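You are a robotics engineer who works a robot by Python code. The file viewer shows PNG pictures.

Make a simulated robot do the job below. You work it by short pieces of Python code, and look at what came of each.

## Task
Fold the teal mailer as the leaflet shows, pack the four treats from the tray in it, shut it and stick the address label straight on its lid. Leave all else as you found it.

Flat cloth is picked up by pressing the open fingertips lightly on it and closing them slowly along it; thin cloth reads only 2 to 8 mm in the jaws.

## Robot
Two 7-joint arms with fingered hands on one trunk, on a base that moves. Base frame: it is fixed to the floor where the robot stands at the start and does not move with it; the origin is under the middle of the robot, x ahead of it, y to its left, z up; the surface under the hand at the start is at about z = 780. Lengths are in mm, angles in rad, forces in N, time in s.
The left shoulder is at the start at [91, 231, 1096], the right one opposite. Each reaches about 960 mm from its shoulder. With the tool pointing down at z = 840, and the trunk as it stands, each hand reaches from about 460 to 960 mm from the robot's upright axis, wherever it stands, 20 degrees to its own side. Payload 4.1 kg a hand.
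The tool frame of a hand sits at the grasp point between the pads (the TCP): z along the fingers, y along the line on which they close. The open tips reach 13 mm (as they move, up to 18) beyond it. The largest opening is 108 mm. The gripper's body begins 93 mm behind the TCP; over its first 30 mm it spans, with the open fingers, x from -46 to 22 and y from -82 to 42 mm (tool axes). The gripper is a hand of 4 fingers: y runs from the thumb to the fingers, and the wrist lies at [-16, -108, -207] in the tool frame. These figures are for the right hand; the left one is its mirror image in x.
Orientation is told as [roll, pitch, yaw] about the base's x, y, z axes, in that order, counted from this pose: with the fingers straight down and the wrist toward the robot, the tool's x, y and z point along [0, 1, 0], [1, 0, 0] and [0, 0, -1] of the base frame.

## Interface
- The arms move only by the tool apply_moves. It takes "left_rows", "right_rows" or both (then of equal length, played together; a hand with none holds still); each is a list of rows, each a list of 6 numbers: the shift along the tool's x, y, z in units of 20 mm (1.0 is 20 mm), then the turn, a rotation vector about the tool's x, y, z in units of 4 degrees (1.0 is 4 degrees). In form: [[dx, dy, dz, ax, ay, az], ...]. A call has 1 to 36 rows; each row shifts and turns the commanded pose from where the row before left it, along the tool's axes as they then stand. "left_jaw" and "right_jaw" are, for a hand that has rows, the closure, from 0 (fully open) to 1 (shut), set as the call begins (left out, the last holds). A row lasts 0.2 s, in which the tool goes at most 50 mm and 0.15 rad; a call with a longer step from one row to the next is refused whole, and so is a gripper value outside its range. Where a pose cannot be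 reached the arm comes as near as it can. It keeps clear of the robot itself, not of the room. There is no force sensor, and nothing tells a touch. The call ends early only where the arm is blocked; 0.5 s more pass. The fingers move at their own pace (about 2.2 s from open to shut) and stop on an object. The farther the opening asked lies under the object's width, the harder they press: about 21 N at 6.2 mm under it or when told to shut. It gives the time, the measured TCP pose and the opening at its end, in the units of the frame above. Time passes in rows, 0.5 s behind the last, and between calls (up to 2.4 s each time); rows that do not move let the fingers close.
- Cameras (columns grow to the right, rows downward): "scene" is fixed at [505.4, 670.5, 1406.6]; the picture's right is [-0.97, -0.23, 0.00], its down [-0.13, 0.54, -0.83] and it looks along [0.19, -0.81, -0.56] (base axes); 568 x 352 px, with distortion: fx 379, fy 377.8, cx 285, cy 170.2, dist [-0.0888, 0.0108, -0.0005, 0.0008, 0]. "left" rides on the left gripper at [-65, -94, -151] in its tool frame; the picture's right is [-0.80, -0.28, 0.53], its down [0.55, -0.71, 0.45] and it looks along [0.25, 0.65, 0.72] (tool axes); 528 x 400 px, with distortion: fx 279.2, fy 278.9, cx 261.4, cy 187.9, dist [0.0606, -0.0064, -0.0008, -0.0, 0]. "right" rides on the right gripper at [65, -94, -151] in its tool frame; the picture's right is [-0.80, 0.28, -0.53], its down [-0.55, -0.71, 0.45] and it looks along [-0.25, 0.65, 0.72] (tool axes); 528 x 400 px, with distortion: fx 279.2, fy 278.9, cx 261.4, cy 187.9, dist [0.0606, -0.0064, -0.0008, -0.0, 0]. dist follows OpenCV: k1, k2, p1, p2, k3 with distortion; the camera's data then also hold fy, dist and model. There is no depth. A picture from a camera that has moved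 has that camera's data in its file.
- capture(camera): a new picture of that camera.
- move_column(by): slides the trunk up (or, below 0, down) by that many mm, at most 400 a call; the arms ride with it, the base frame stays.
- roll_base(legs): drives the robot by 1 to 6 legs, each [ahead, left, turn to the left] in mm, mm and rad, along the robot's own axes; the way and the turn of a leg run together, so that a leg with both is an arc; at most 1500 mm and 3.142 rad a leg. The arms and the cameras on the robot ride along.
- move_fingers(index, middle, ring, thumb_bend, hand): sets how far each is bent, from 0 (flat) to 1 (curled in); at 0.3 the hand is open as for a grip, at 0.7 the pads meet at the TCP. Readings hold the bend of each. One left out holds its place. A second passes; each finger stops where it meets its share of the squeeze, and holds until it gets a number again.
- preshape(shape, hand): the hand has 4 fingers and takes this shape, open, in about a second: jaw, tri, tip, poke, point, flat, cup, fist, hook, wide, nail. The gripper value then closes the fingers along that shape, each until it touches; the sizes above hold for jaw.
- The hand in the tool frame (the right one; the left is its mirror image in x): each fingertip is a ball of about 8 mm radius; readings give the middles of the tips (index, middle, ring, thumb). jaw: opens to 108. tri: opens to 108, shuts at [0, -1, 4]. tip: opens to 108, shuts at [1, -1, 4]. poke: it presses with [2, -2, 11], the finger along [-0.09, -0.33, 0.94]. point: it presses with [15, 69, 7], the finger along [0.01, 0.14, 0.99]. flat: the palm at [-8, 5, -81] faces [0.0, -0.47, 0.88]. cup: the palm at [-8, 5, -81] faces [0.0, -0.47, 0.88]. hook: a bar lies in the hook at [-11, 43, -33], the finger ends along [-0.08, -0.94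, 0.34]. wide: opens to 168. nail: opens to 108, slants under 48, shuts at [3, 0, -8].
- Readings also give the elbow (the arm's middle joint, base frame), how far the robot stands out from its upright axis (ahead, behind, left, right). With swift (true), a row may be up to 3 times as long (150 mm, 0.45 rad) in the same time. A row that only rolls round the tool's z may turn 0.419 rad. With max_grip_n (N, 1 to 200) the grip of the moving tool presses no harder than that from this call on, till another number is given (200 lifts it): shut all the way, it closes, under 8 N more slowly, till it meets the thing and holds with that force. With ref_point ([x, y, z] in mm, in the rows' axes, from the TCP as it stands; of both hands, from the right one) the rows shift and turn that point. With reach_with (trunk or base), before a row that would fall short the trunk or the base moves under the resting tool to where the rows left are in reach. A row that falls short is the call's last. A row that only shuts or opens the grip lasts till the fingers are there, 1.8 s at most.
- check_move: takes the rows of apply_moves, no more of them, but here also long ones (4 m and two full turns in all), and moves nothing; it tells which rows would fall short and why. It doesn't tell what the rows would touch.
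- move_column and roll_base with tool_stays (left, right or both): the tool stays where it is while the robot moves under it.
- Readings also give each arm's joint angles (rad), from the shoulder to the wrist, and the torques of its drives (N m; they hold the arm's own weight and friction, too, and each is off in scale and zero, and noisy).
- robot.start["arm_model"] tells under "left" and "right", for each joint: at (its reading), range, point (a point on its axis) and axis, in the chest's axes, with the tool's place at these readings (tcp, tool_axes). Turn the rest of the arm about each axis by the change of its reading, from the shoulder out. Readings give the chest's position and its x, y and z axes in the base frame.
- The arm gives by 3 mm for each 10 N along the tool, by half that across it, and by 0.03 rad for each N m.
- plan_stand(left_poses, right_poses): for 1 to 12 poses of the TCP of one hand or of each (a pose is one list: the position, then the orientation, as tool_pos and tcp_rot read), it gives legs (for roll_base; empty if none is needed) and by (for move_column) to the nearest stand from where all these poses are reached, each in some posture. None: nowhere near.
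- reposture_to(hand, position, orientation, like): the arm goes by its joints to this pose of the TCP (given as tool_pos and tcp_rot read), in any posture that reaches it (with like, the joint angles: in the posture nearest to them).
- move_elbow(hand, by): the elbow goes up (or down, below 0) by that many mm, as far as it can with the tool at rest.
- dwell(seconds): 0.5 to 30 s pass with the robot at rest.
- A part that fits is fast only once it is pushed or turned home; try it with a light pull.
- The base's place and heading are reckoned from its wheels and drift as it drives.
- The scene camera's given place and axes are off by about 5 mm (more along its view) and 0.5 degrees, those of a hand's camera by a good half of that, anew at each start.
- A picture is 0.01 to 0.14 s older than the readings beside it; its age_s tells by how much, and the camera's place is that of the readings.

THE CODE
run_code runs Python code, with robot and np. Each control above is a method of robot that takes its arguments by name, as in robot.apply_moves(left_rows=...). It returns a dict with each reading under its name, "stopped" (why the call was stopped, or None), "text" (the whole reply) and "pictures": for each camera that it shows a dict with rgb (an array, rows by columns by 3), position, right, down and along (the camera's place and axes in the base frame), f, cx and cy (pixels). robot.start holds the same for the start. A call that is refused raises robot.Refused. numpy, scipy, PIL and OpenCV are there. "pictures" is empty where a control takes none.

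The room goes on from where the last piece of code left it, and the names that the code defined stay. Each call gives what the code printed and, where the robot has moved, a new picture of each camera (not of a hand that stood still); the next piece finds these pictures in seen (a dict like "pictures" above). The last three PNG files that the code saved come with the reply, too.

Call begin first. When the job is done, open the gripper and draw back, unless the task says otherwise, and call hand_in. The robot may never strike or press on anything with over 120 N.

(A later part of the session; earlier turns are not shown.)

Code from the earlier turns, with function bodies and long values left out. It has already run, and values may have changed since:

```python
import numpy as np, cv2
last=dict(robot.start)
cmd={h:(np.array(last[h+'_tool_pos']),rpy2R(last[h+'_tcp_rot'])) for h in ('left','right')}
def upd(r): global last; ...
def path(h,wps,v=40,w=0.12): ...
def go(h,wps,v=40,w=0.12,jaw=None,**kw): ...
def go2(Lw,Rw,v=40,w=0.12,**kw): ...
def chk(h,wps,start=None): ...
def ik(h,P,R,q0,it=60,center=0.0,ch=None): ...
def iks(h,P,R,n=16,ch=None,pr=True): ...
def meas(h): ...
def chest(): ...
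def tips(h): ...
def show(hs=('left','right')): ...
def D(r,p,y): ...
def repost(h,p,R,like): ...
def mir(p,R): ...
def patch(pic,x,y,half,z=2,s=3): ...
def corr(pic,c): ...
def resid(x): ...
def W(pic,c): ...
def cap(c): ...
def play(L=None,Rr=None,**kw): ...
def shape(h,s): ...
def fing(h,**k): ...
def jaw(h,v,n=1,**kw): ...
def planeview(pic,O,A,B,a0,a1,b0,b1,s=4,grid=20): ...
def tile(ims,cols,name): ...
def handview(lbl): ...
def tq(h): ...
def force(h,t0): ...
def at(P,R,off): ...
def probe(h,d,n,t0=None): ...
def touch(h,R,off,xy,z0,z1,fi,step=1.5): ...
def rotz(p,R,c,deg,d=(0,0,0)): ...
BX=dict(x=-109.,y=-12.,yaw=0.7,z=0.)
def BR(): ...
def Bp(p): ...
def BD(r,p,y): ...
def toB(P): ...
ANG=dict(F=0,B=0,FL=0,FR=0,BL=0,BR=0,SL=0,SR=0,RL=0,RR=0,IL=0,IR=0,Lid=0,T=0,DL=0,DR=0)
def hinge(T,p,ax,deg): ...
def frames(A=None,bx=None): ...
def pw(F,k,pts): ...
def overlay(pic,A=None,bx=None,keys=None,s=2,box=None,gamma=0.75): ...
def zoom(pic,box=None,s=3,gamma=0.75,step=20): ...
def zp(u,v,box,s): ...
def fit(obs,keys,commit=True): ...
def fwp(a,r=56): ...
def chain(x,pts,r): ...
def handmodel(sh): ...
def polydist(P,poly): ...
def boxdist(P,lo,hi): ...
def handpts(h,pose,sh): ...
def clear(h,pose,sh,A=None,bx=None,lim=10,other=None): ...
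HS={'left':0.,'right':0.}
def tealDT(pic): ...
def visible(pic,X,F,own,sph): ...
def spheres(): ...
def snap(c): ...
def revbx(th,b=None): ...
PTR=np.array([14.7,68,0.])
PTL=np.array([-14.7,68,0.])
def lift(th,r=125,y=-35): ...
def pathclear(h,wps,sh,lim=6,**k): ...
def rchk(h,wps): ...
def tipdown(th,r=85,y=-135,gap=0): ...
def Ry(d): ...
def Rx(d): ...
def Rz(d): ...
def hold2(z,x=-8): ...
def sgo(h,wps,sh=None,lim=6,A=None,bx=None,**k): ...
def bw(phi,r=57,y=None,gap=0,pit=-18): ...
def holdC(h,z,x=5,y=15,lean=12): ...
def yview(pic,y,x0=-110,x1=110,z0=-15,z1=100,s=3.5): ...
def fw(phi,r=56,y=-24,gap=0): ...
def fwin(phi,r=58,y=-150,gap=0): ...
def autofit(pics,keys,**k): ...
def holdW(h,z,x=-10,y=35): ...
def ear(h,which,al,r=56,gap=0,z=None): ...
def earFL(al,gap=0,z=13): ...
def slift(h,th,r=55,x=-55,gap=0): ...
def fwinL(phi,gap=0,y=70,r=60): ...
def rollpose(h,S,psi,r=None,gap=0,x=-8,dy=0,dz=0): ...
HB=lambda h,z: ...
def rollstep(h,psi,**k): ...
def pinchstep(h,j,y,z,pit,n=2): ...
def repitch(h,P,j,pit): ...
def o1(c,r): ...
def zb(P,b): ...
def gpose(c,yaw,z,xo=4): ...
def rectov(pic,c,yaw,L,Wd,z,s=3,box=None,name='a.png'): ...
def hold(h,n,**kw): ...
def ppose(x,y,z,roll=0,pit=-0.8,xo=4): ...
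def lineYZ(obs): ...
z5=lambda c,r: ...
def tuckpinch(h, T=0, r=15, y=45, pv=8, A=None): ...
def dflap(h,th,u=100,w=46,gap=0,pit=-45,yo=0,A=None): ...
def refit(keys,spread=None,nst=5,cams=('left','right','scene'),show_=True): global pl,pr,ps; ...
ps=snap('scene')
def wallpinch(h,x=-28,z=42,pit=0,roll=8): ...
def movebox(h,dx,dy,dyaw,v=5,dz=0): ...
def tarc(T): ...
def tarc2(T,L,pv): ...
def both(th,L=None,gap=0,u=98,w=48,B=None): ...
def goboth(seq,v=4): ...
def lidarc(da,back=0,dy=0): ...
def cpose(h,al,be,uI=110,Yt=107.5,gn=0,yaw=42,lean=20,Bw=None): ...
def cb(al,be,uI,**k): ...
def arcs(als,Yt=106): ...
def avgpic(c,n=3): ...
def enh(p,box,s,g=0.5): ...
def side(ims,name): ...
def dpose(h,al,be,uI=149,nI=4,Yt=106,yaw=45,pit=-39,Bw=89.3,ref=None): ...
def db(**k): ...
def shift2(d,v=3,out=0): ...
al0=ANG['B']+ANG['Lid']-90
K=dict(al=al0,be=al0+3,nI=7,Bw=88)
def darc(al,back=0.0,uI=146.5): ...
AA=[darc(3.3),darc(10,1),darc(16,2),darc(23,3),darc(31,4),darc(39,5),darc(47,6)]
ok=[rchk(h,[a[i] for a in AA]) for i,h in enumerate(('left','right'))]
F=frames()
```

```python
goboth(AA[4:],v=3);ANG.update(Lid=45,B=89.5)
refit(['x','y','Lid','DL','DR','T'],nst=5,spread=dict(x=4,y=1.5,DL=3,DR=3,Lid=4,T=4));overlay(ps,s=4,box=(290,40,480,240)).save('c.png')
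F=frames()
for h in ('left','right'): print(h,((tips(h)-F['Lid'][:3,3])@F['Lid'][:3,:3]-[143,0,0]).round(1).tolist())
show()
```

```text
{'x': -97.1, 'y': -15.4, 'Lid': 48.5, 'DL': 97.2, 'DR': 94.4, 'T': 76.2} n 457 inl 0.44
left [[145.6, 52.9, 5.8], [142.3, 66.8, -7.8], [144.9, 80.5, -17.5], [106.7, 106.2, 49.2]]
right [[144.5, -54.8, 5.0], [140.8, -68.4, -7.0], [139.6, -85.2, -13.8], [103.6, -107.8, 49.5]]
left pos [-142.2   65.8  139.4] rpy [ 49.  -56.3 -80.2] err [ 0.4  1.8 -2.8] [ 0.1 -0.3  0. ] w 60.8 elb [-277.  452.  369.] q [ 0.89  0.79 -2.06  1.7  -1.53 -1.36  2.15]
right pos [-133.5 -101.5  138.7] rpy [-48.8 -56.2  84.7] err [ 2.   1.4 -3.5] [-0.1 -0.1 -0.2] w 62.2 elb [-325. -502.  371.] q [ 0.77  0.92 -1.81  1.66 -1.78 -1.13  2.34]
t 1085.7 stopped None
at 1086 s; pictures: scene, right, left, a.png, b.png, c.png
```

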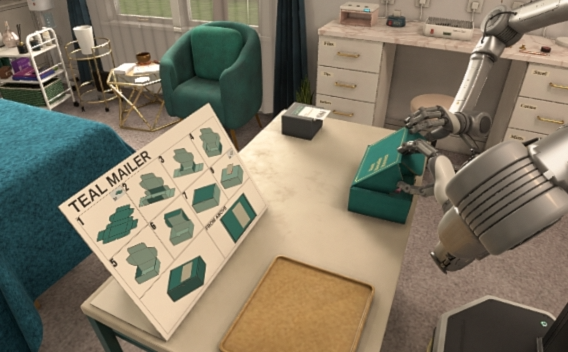

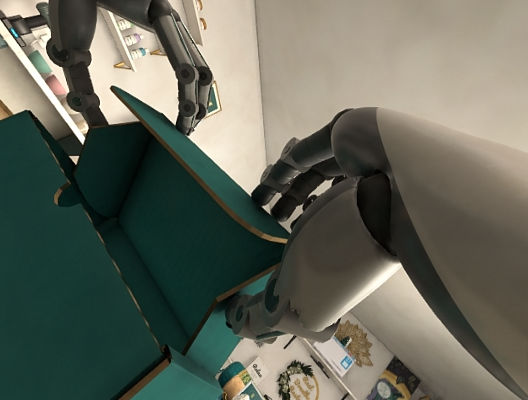

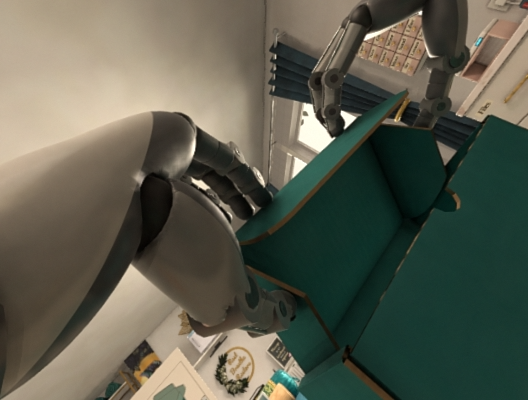

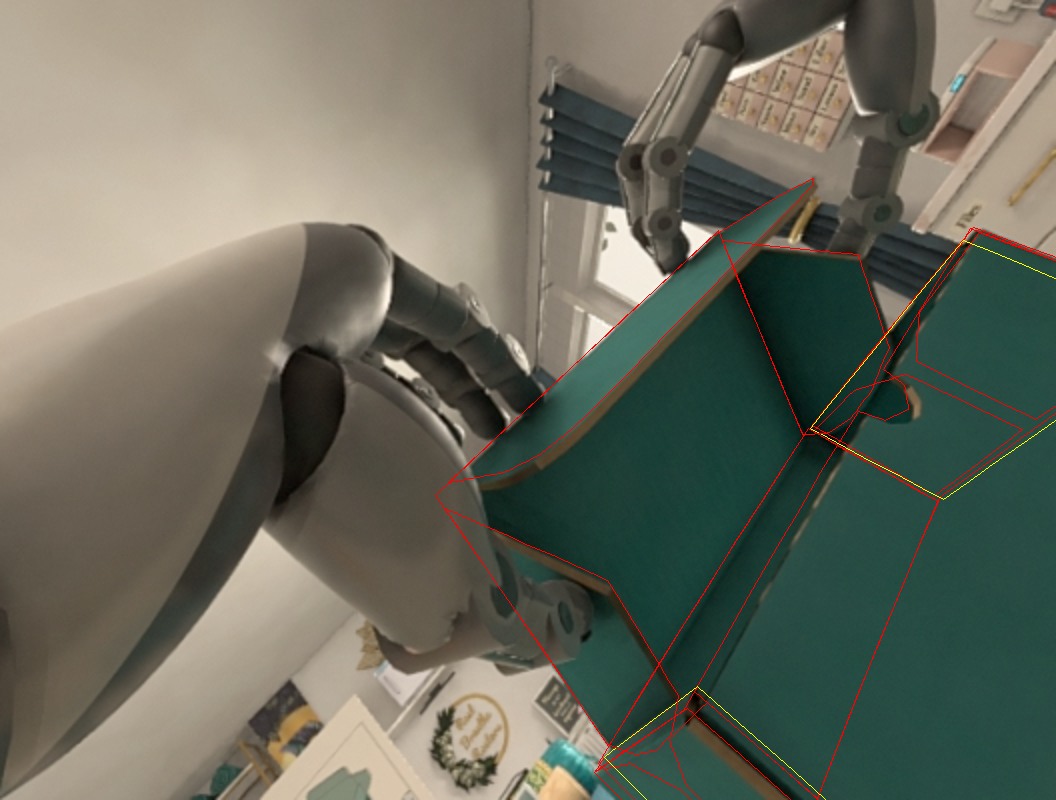

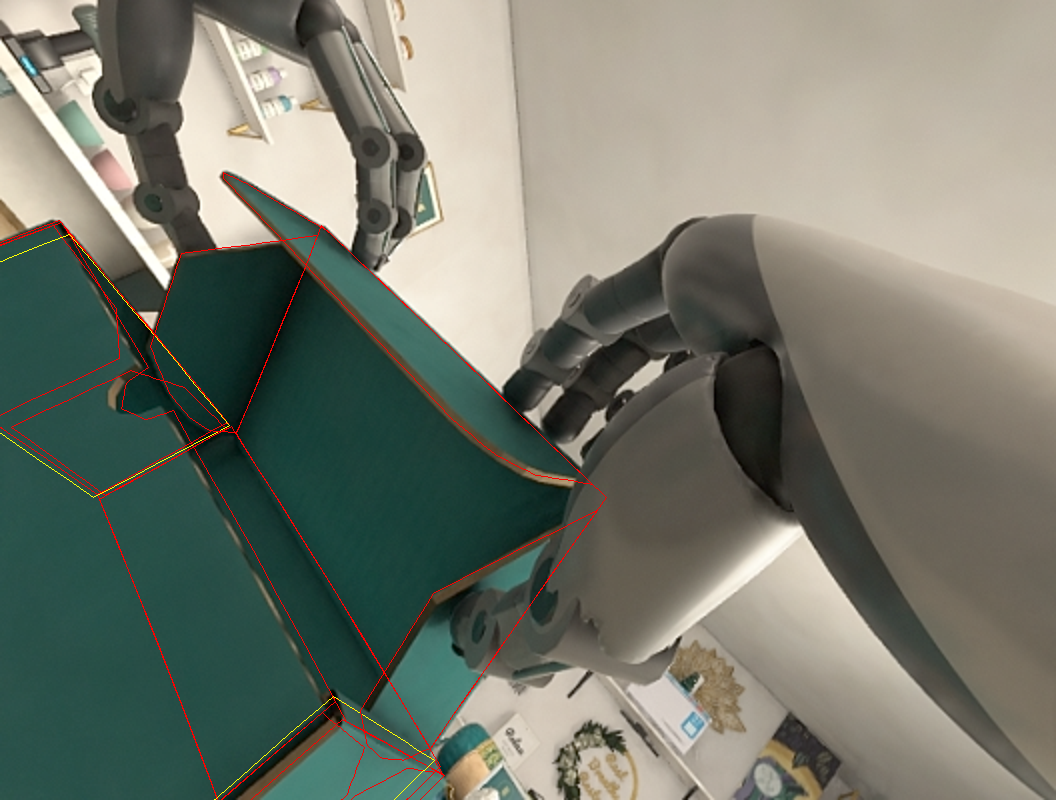

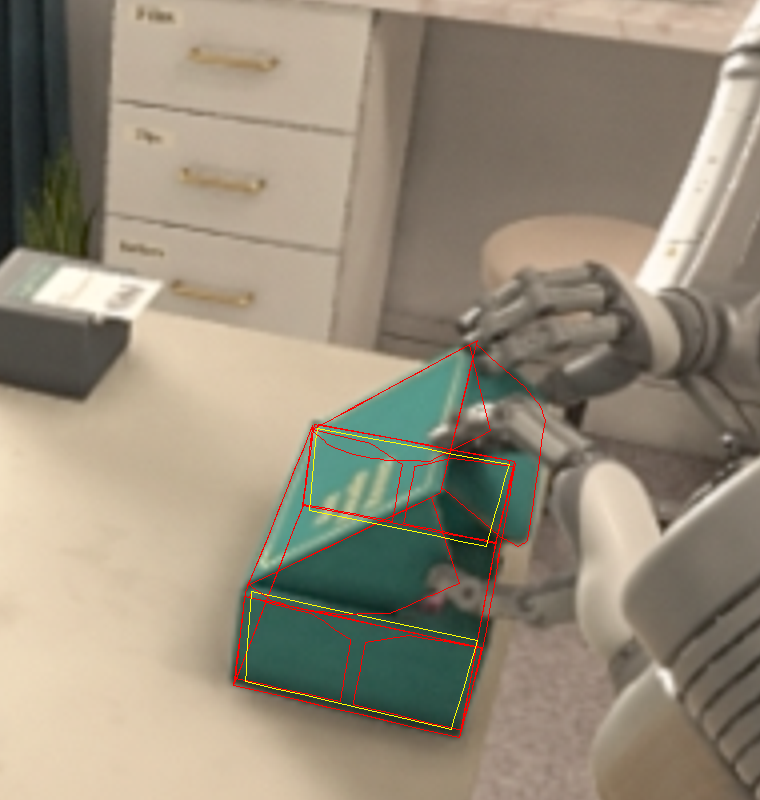

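```python
BX.update(y=-17)
shift2(np.zeros(3),out=9,v=3)
p,R=cmd['right'];ANG.update(DL=90,DR=90)
sgo('right',[(p+[-6,-6,10],R),(p+[-10,-60,50],R)],v=8)
def lidpress(al,u=118,y=-35,gap=0,h='right',pit=-20):
    s=1 if h=='left' else -1
    F=frames({'Lid':al+90-ANG['B']});P=pw(F,'Lid',[(143+u,y,-(9.5+gap))])[0]
    return at(P,BD(0,pit,-s*85),PTL if s>0 else PTR)
Q=lidpress(47,gap=35)
sgo('right',[(Q[0]+[0,-60,20],Q[1])],v=25);shape('right','point');HS['right']='point'
refit(['x','y','yaw','Lid','T'],nst=4,spread=dict(x=2,y=1.5,yaw=1,Lid=3,T=4));overlay(ps,s=4,box=(290,40,480,240)).save('c.png');show()
```

```text
right steps 8 [(0, 'index/T:5')]
every row is in reach
right steps 14 []
right hand would fall short: row 4, 5, 6 (row 4: joint 3, 7 at its end (1 is at the shoulder); short by 8.0 mm and 0.105 rad; another posture of the arm reaches the last pose; with reach_with the robot looks for a place from which the rows are in reach)
Traceback (most recent call last):
  File "code204", line 10, in <module>
    sgo('right',[(Q[0]+[0,-60,20],Q[1])],v=25);shape('right','point');HS['right']='point'
    ~~~^^^^^^^^^^^^^^^^^^^^^^^^^^^^^^^^^^^^^^^
  File "code61", line 4, in sgo
    if not rchk(h,wps): raise RuntimeError('not in reach')
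                        ^^^^^^^^^^^^^^^^^^^^^^^^^^^^^^^^^^
RuntimeError: not in reach
at 1089 s; pictures: scene, right, left
```

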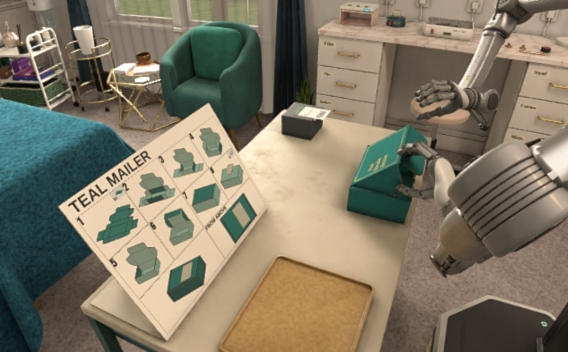

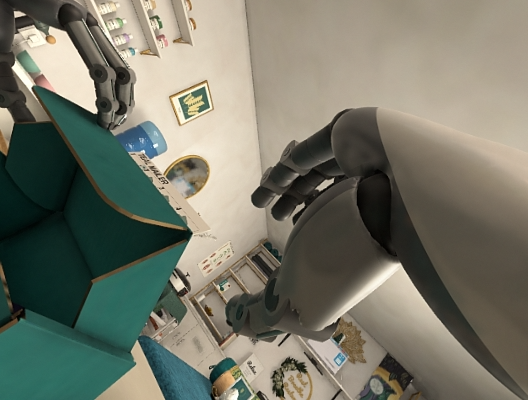

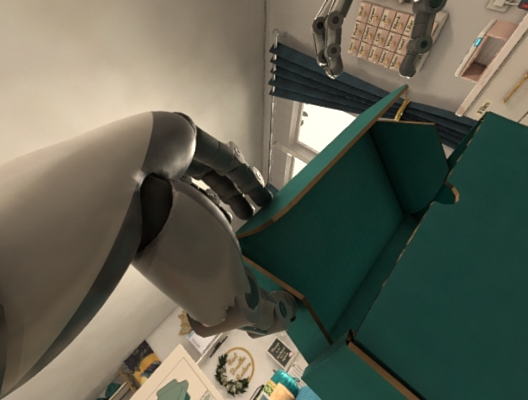

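```python
show(['right'])
def lidpress(al,u=118,y=-35,gap=0,h='right',pit=-20,yaw=85,roll=0):
    s=1 if h=='left' else -1
    F=frames({'Lid':al+90-ANG['B']});P=pw(F,'Lid',[(143+u,y,-(9.5+gap))])[0]
    return at(P,BD(roll,pit,-s*yaw),PTL if s>0 else PTR)
for pit,yaw,roll in ((-20,85,0),(-35,85,0),(-20,60,0),(-20,45,0),(-30,45,-10),(-20,30,0),(-35,60,-15)):
    k=dict(pit=pit,yaw=yaw,roll=roll);Q=lidpress(47,gap=35,**k)
    w=[(Q[0]+[0,-60,20],Q[1]),Q,lidpress(47,**k),lidpress(70,**k),lidpress(92,**k)]
    print(k,chk('right',path('right',w,v=40,w=0.14)).split('\n')[0][:110])
```

```text
right pos [-143.4 -171.6  189.6] rpy [-48.6 -56.1  84.4] err [ 2.   0.3 -2.6] [-0.2 -0.  -0.4] w 62.7 elb [-349. -553.  436.] q [ 0.83  1.14 -1.85  1.8  -1.83 -1.15  2.43]
t 1089.4 stopped None
{'pit': -20, 'yaw': 85, 'roll': 0} right hand would fall short: row 5, 6, 7, 8 (row 5: joint 3, 7 at its end (1 is at the shoulder); short by 5.0
{'pit': -35, 'yaw': 85, 'roll': 0} right hand would fall short: row 5, 6, 7 (row 5: joint 3, 7 at its end (1 is at the shoulder); short by 12.0 m
{'pit': -20, 'yaw': 60, 'roll': 0} right hand would fall short: row 7 (row 7: joint 3, 7 at its end (1 is at the shoulder); short by 8.0 mm and 0
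{'pit': -20, 'yaw': 45, 'roll': 0} every row is in reach
{'pit': -30, 'yaw': 45, 'roll': -10} every row is in reach
{'pit': -20, 'yaw': 30, 'roll': 0} every row is in reach
{'pit': -35, 'yaw': 60, 'roll': -15} every row is in reach
at 1089 s; pictures: scene
```

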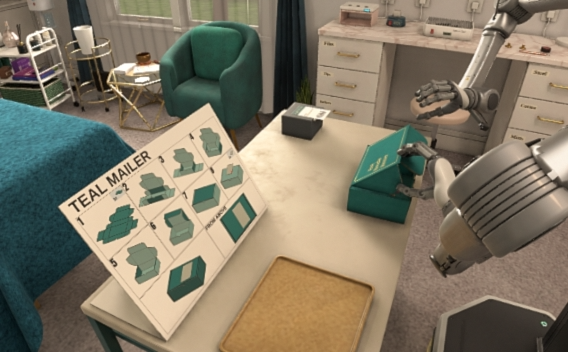

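```python
def tuckpush(al,T,hgt,y=25,gap=0,pit=-45,yaw=-35):
    F=frames({'Lid':al+90-ANG['B'],'T':T})
    a,b=pw(F,'T',[(281,y,-(9.5+gap)),(346,y,-(9.5+gap))]);f=(74+hgt-a[2])/(b[2]-a[2])
    return at(a+(b-a)*f,BD(0,pit,yaw),PTL),round(f*65)
for pit,yaw,roll in ((-20,45,0),(-8,45,0),(-12,55,0),(-30,60,-10)):
    k=dict(pit=pit,yaw=yaw,roll=roll,u=122,y=-45);Q=lidpress(47,gap=35,**k)
    w=[(Q[0]+[0,-60,20],Q[1]),Q,lidpress(47,**k),lidpress(70,**k),lidpress(92,**k)]
    print(k,chk('right',path('right',w,v=40,w=0.14)).split('\n')[0][:50])
    for al,T in ((47,76),(66,107),(90,88)): print('   ',al,clear('right',lidpress(al,**k),'point',A={'Lid':al,'T':T},lim=12,other=(cmd['left'],0.42) if al==47 else None))
k=dict(pit=-8,yaw=45,u=122,y=-45)
for al,T,hg in ((55,70,50),(55,90,38),(55,107,30),(66,107,16)):
    P,r=tuckpush(al,T,hg);q,e,pts=ik('left',*P,last['left_joint angles'],it=70,center=0.3)
    print(al,T,r,P[0].round(),clear('left',P,'point',A={'Lid':al,'T':T},lim=15,other=(lidpress(al,**k),'point')),q.round(2),round(e,3))
```

```text
{'pit': -20, 'yaw': 45, 'roll': 0, 'u': 122, 'y': -45} every row is in reach
    47 index/Lid:-1 middle/Lid:-1 middle/T:0 index/T:2 thumb/Lid:4 thumb/T:4 middle/DR:5 ring/Lid:9 ring/DR:10
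    66 index/Lid:-1 middle/Lid:4 middle/T:5 index/T:6 middle/DR:9 thumb/Lid:9 thumb/T:9
    90 index/Lid:-1 index/T:8 middle/F:11 middle/Lid:12 middle/SR:12
{'pit': -8, 'yaw': 45, 'roll': 0, 'u': 122, 'y': -45} every row is in reach
    47 index/Lid:-1 index/T:4 middle/Lid:9 middle/T:10 thumb/Lid:10 thumb/T:10
    66 index/Lid:-1 index/T:7
    90 index/Lid:-1 index/T:8
{'pit': -12, 'yaw': 55, 'roll': 0, 'u': 122, 'y': -45} every row is in reach
    47 index/Lid:-1 index/T:5 middle/Lid:6 thumb/Lid:6 thumb/T:6 middle/T:8 middle/DR:10
    66 index/Lid:-1 index/T:7 thumb/Lid:11 thumb/T:11 middle/Lid:12
    90 index/Lid:-1 index/T:8
{'pit': -30, 'yaw': 60, 'roll': -10, 'u': 122, 'y': -45} every row is in reach
    47 thumb/T:-7 middle/Lid:-5 middle/DR:-3 thumb/Lid:-3 index/Lid:-1 middle/T:-1 index/T:0 thumb/DR:5
    66 index/Lid:-1 middle/Lid:-1 middle/DR:0 thumb/Lid:0 thumb/T:0 middle/T:3 index/T:4 thumb/DR:8
    90 index/Lid:-1 middle/SR:0 middle/RR:1 thumb/F:1 middle/F:2 middle/IR:3 middle/FR:4 middle/Lid:4 thumb/FR:4 middle/DR:5 thumb/IR:5 thumb/RR:5 thumb/SR:5 thumb/Lid:6 thumb/T:6 index/T:8 middle/T:8 ring/RR:11 ring/SR:11 thumb/DR:12
55 70 64 [-229.   42.   76.] index/T:-1 ring/T:11 [ 0.1   0.76 -1.25  1.87 -1.5  -0.68  2.02] 0.0
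55 90 56 [-212.   43.   64.] index/T:0 ring/T:10 [ 0.14  0.75 -1.25  1.81 -1.52 -0.67  2.08] 0.0
55 107 54 [-197.   43.   56.] index/T:0 ring/T:11 [ 0.17  0.74 -1.26  1.76 -1.52 -0.67  2.13] 0.0
66 107 41 [-199.   43.   42.] index/T:0 index/F:7 ring/F:9 ring/T:11 middle/F:13 [ 0.2   0.73 -1.29  1.72 -1.55 -0.7   2.18] 0.0
at 1089 s; pictures: scene
```

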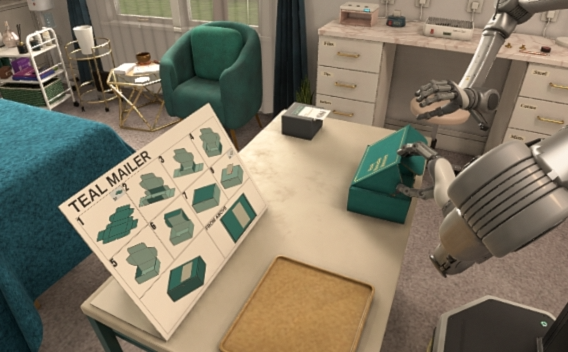

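```python
LK=dict(pit=-8,yaw=45,u=122,y=-45);Q=lidpress(47,gap=35,**LK)
sgo('right',[(Q[0]+[0,-70,40],Q[1])],v=25,w=0.1);shape('right','point');HS['right']='point';upd(robot.dwell(seconds=0.6))
refit(['x','y','yaw','Lid','T'],nst=4,spread=dict(x=2,y=1.5,yaw=1,Lid=3,T=4));overlay(ps,s=4,box=(290,40,480,240)).save('c.png');show()
```

```text
right steps 14 []
every row is in reach
{'x': -94.5, 'y': -16.6, 'yaw': 1.8, 'Lid': 49.4, 'T': 68.8} n 496 inl 0.63
left pos [-142.4   73.2  138.9] rpy [ 48.8 -56.1 -80.1] err [ 0.2  0.1 -3.3] [ 0.2 -0.1 -0.1] w 61.2 elb [-282.  454.  376.] q [ 0.88  0.8  -2.06  1.68 -1.54 -1.37  2.17]
right pos [-114.5 -190.6  217.6] rpy [-0.3 -7.8 47.3] err [ 2.2  0.3 -2.2] [-0.4 -0.1 -0.2] w 0.2 elb [-302. -533.  629.] q [ 1.56  1.26 -2.28  2.13 -0.5  -0.29  2.03]
t 1094.3 stopped None
at 1094 s; pictures: scene, right, a.png, b.png, c.png
```

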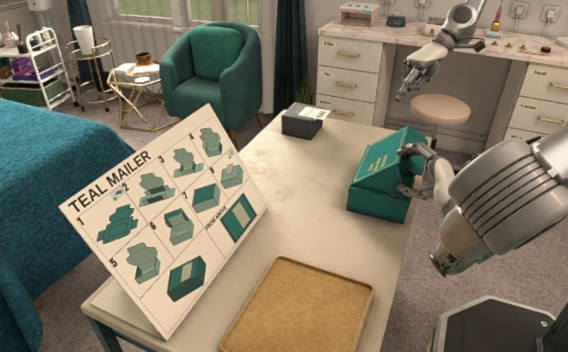

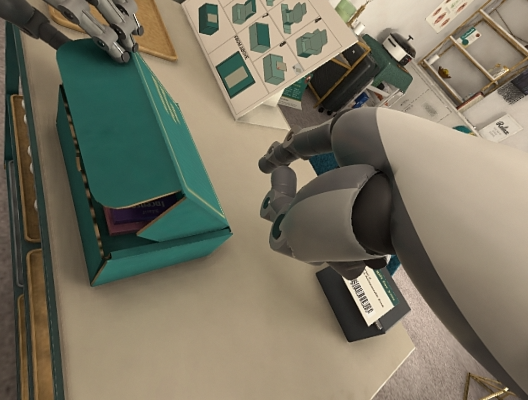

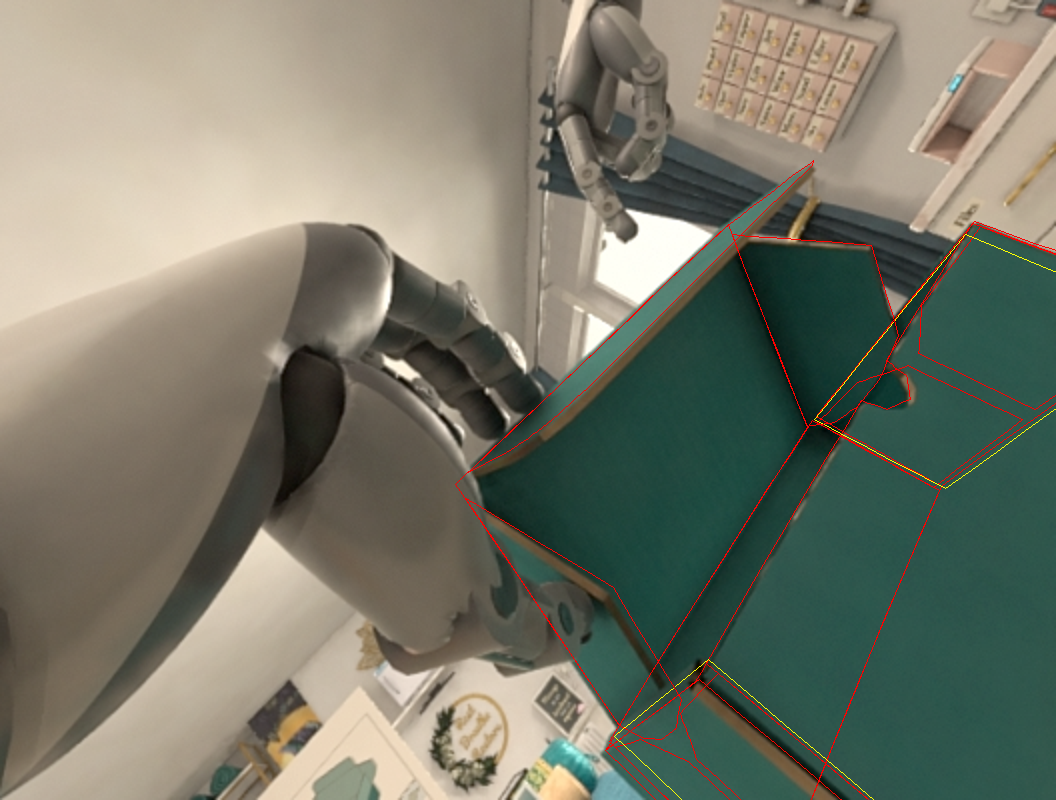

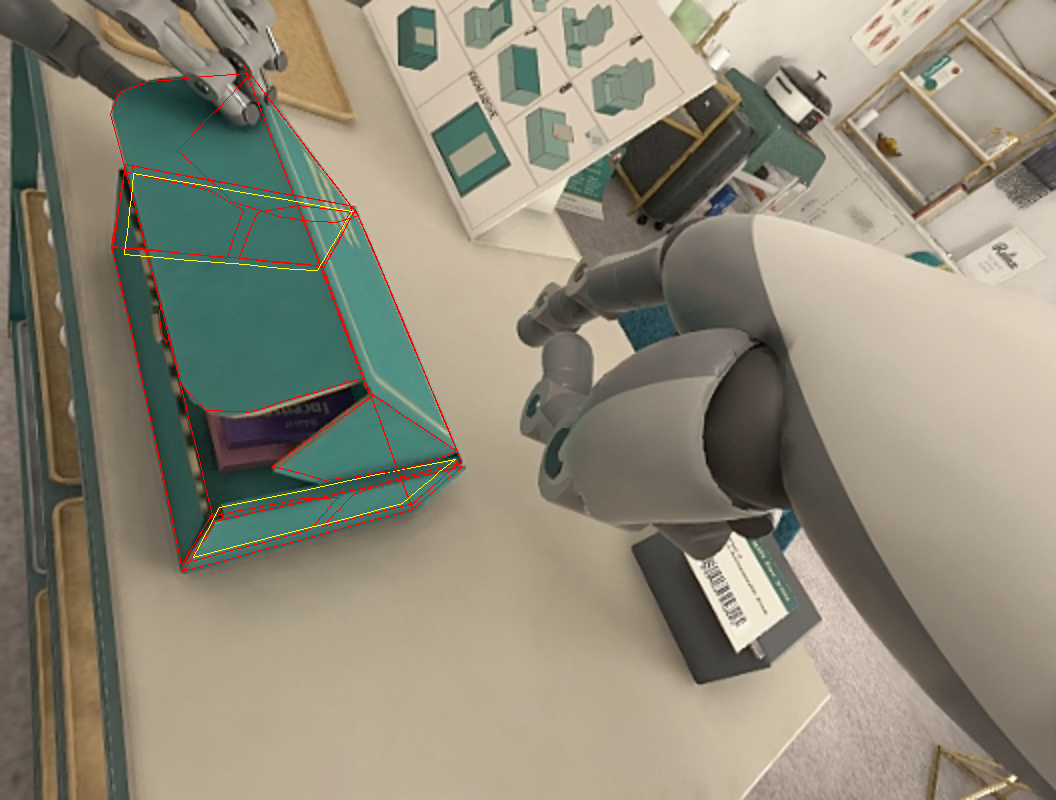

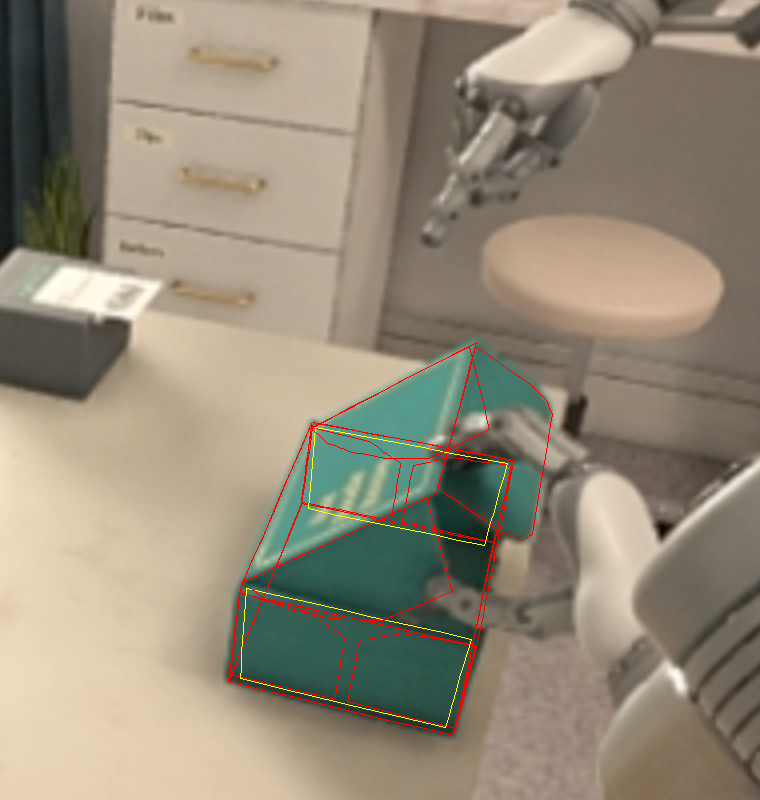

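```python
Q=lidpress(49,gap=0,**LK)
sgo('right',[(Q[0]+[6,0,35],Q[1]),(Q[0]+[2,0,6],Q[1])],v=12)
go('right',[lidpress(50,**LK),lidpress(54,**LK)],v=3);ANG['Lid']=53.5
p,R=cmd['left'];sgo('left',[(p+[-6,8,10],R),(p+[-40,60,30],R)],v=8)
shape('left','point');HS['left']='point';upd(robot.dwell(seconds=0.5))
P,r=tuckpush(53,69,52,gap=30)
w=[(P[0]+[-20,60,50],P[1]),P,tuckpush(54,90,38)[0],tuckpush(55,107,30)[0],tuckpush(66,107,16)[0]]
print(chk('left',path('left',w,v=40,w=0.14)).split('\n')[0]);pathclear('left',w[:2],'point',lim=12)
refit(['x','y','yaw','Lid','T'],nst=4,spread=dict(x=2,y=1.5,yaw=1,Lid=3,T=4))
```

```text
right steps 10 [(9, 'index/Lid:5')]
every row is in reach
left steps 8 [(0, 'thumb/DL:5')]
every row is in reach
every row is in reach
left steps 19 []
{'x': -96.6, 'y': -14.8, 'yaw': 0.5, 'Lid': 54.3, 'T': 64.7} n 484 inl 0.63
at 1103 s; pictures: scene, right, left, a.png, b.png
```

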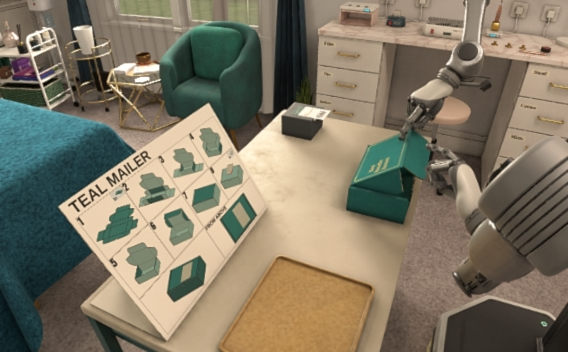

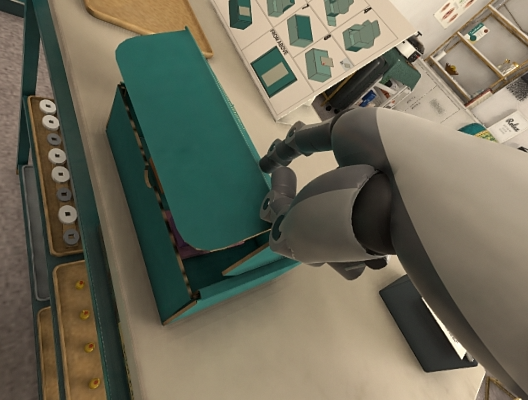

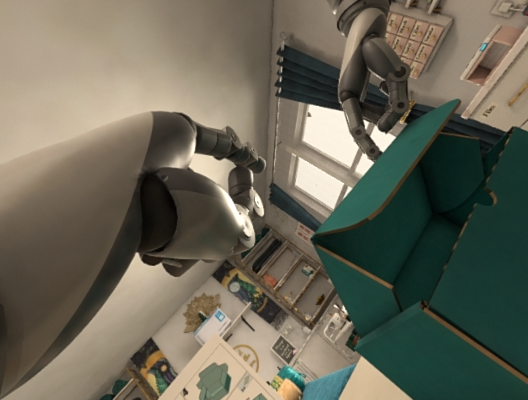

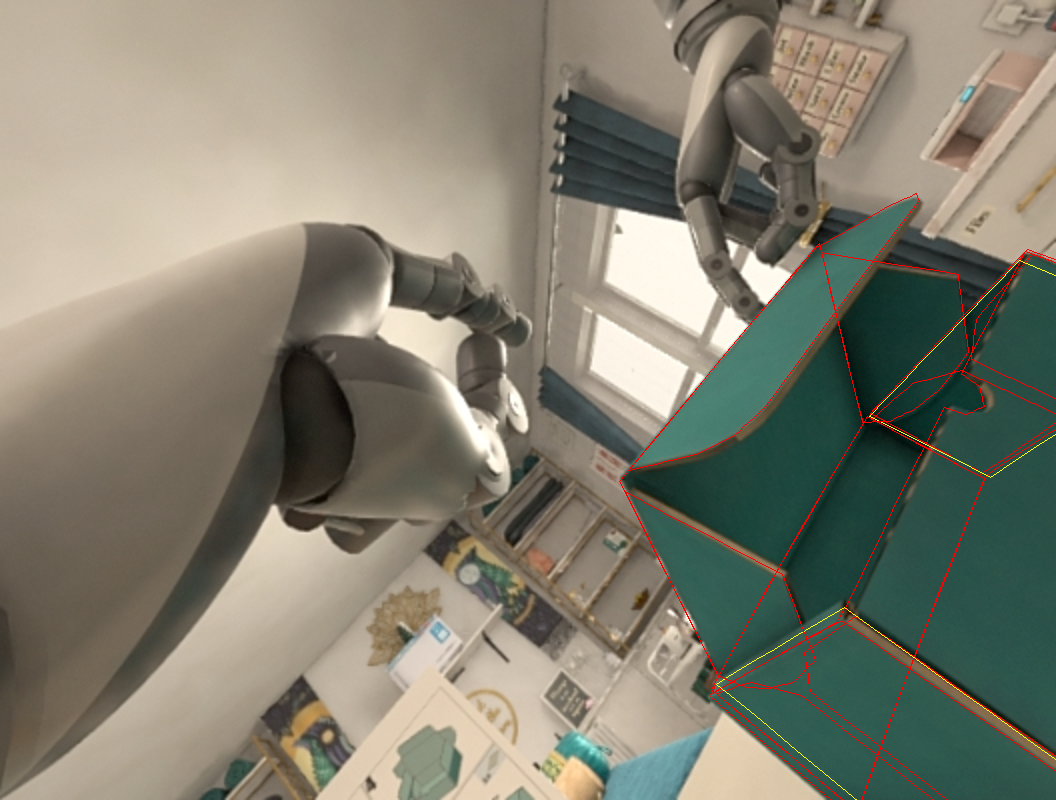

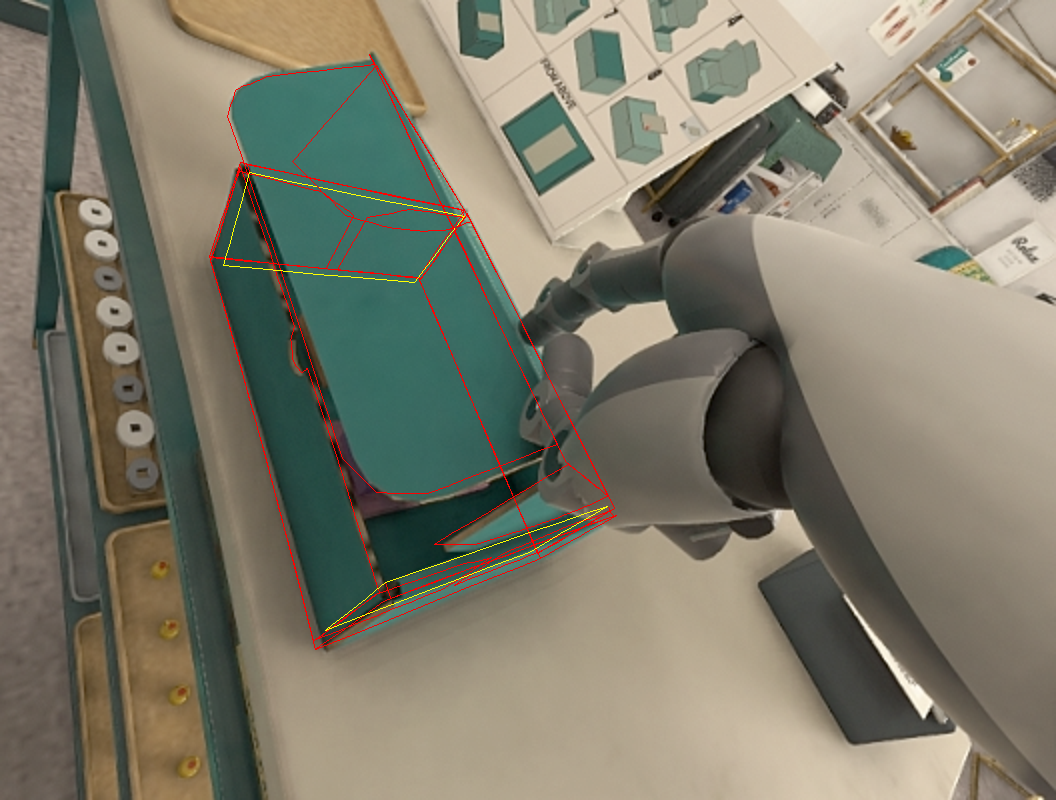

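```python
def tuckr(al,T,r,y=-8,gap=0,pit=-45,yaw=-35):
    F=frames({'Lid':al+90-ANG['B'],'T':T});return at(pw(F,'T',[(281+r,y,-(9.5+gap))])[0],BD(0,pit,yaw),PTL)
al=53.8
for T in (66,85,107): print(clear('left',tuckr(al,T,50),'point',A={'T':T},lim=15,other=(cmd['right'],'point')))
P=tuckr(al,66,50,gap=18)
sgo('left',[(P[0]+[-30,70,35],P[1]),P],v=18,w=0.1)
go('left',[tuckr(al,T,50) for T in (66,76,86,96)],v=3);ANG['T']=95
refit(['x','y','yaw','Lid','T'],nst=4,spread=dict(x=3,y=1.5,yaw=1,Lid=3,T=4));overlay(ps,s=4,box=(290,40,480,240)).save('c.png');show(['left'])
```

```text
index/T:0 ring/T:6 middle/T:9
index/T:0 ring/T:10 middle/T:14
index/T:0 ring/T:12
left steps 15 []
every row is in reach
{'x': -91.5, 'y': -14.2, 'yaw': 1.0, 'Lid': 55.8, 'T': 89.1} n 346 inl 0.6
left pos [-198.6   17.6   65.6] rpy [  0.6 -45.6 -35. ] err [ 1.8  1.7 -2.9] [ 0.1 -0.7 -0.1] w 103.6 elb [-303.  425.  317.] q [ 0.76  0.68 -2.03  1.79 -1.18 -1.26  2.25]
t 1109.5 stopped None
at 1110 s; pictures: scene, left, a.png, b.png, c.png
```

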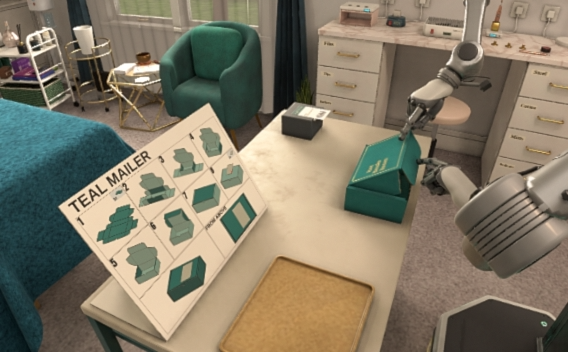

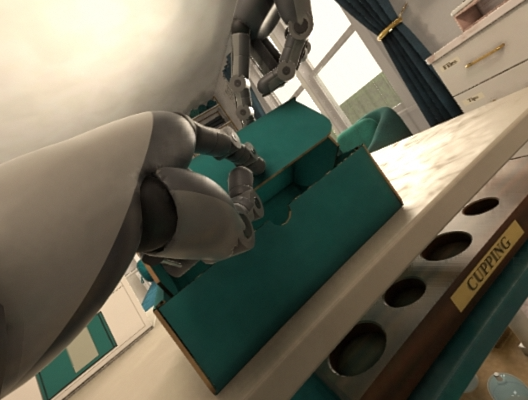

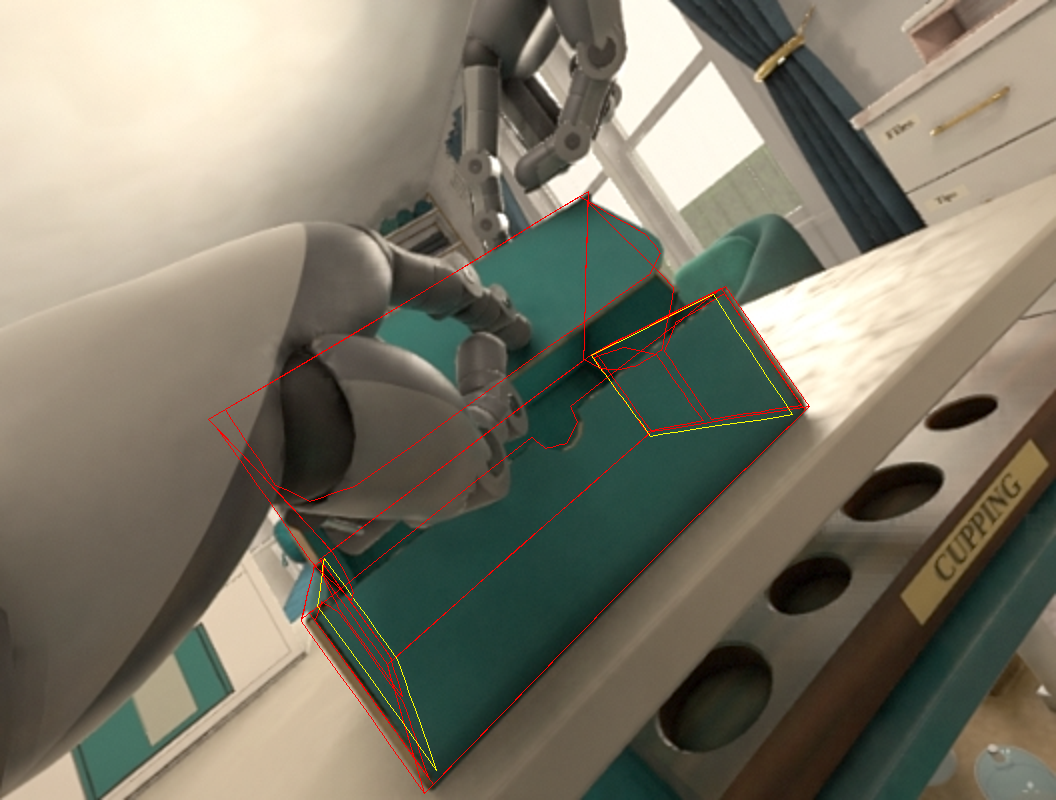

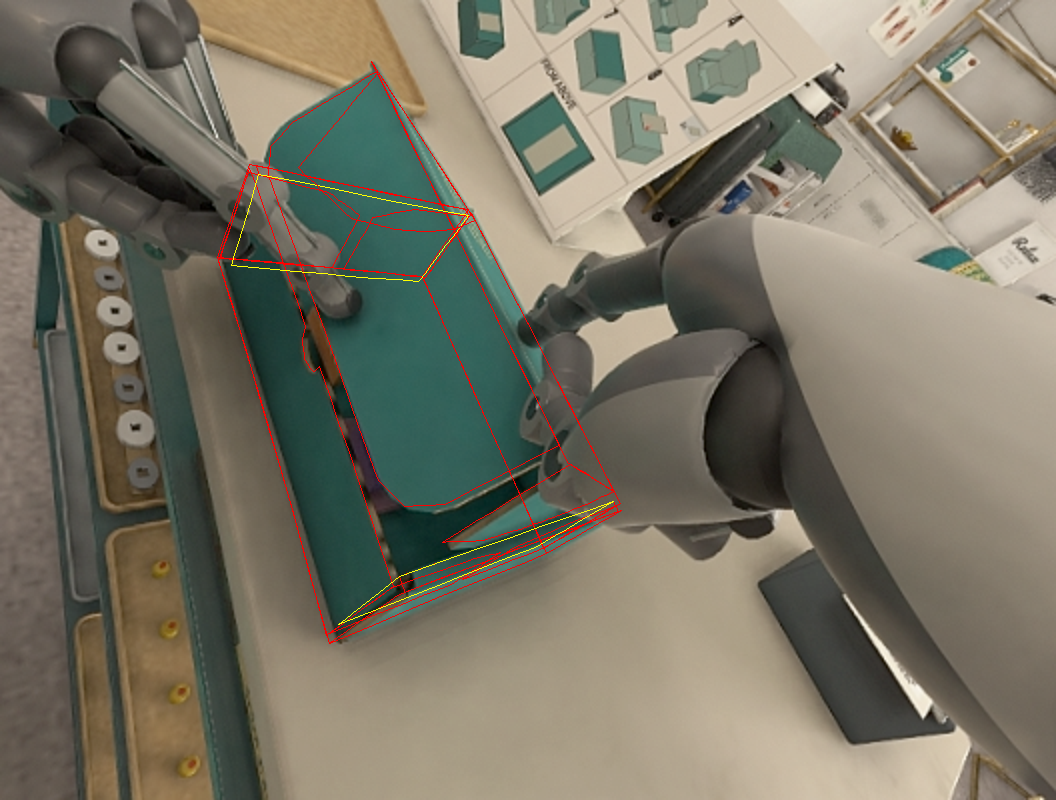

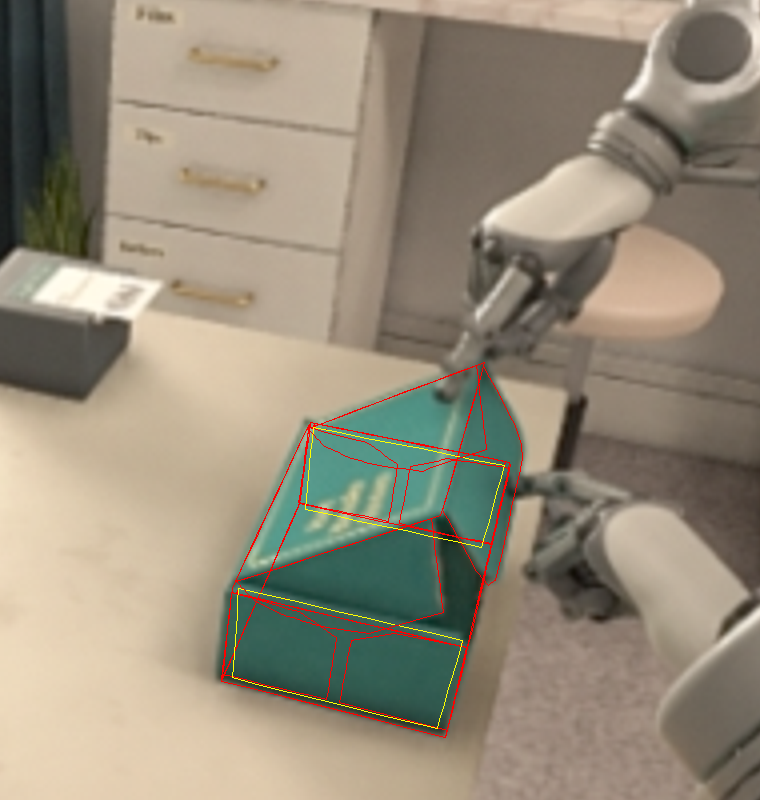

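```python
def tipgap():
    F=frames();t=toB(pw(F,'T',[(346,0,-1.5)]))[0];h=toB(pw(F,'Lid',[(143,0,0)]))[0];w=toB(pw(F,'F',[(-143,0,1.5)]))[0]
    print('tip',t[[0,2]].round(1),'wall',w[[0,2]].round(1),'radial margin',round(np.hypot(*(w-h)[[0,2]])-np.hypot(*(t-h)[[0,2]]),1))
al=ANG['B']+ANG['Lid']-90
go('left',[tuckr(al,T,52) for T in (98,107)],v=2.5);ANG['T']=102
refit(['x','y','yaw','Lid','T','B'],nst=4,spread=dict(x=3,y=1.5,yaw=1,Lid=3,T=4,B=1.5));overlay(ps,s=4,box=(290,40,480,240)).save('c.png');tipgap()
F=frames();print(((tips('right')[0]-F['Lid'][:3,3])@F['Lid'][:3,:3]-[143,0,0]).round(1),((tips('left')[0]-F['T'][:3,3])@F['T'][:3,:3]-[281,0,0]).round(1))
```

```text
{'x': -72.6, 'y': -12.7, 'yaw': 1.1, 'Lid': 57.6, 'T': 88.1, 'B': 91.2} n 316 inl 0.67
tip [-84.7  91.4] wall [-70.9  73.5] radial margin -14.9
[136.4 -47.5 -10.4] [54.7 -7.2 -7. ]
at 1112 s; pictures: scene, right, left, a.png, b.png, c.png
```

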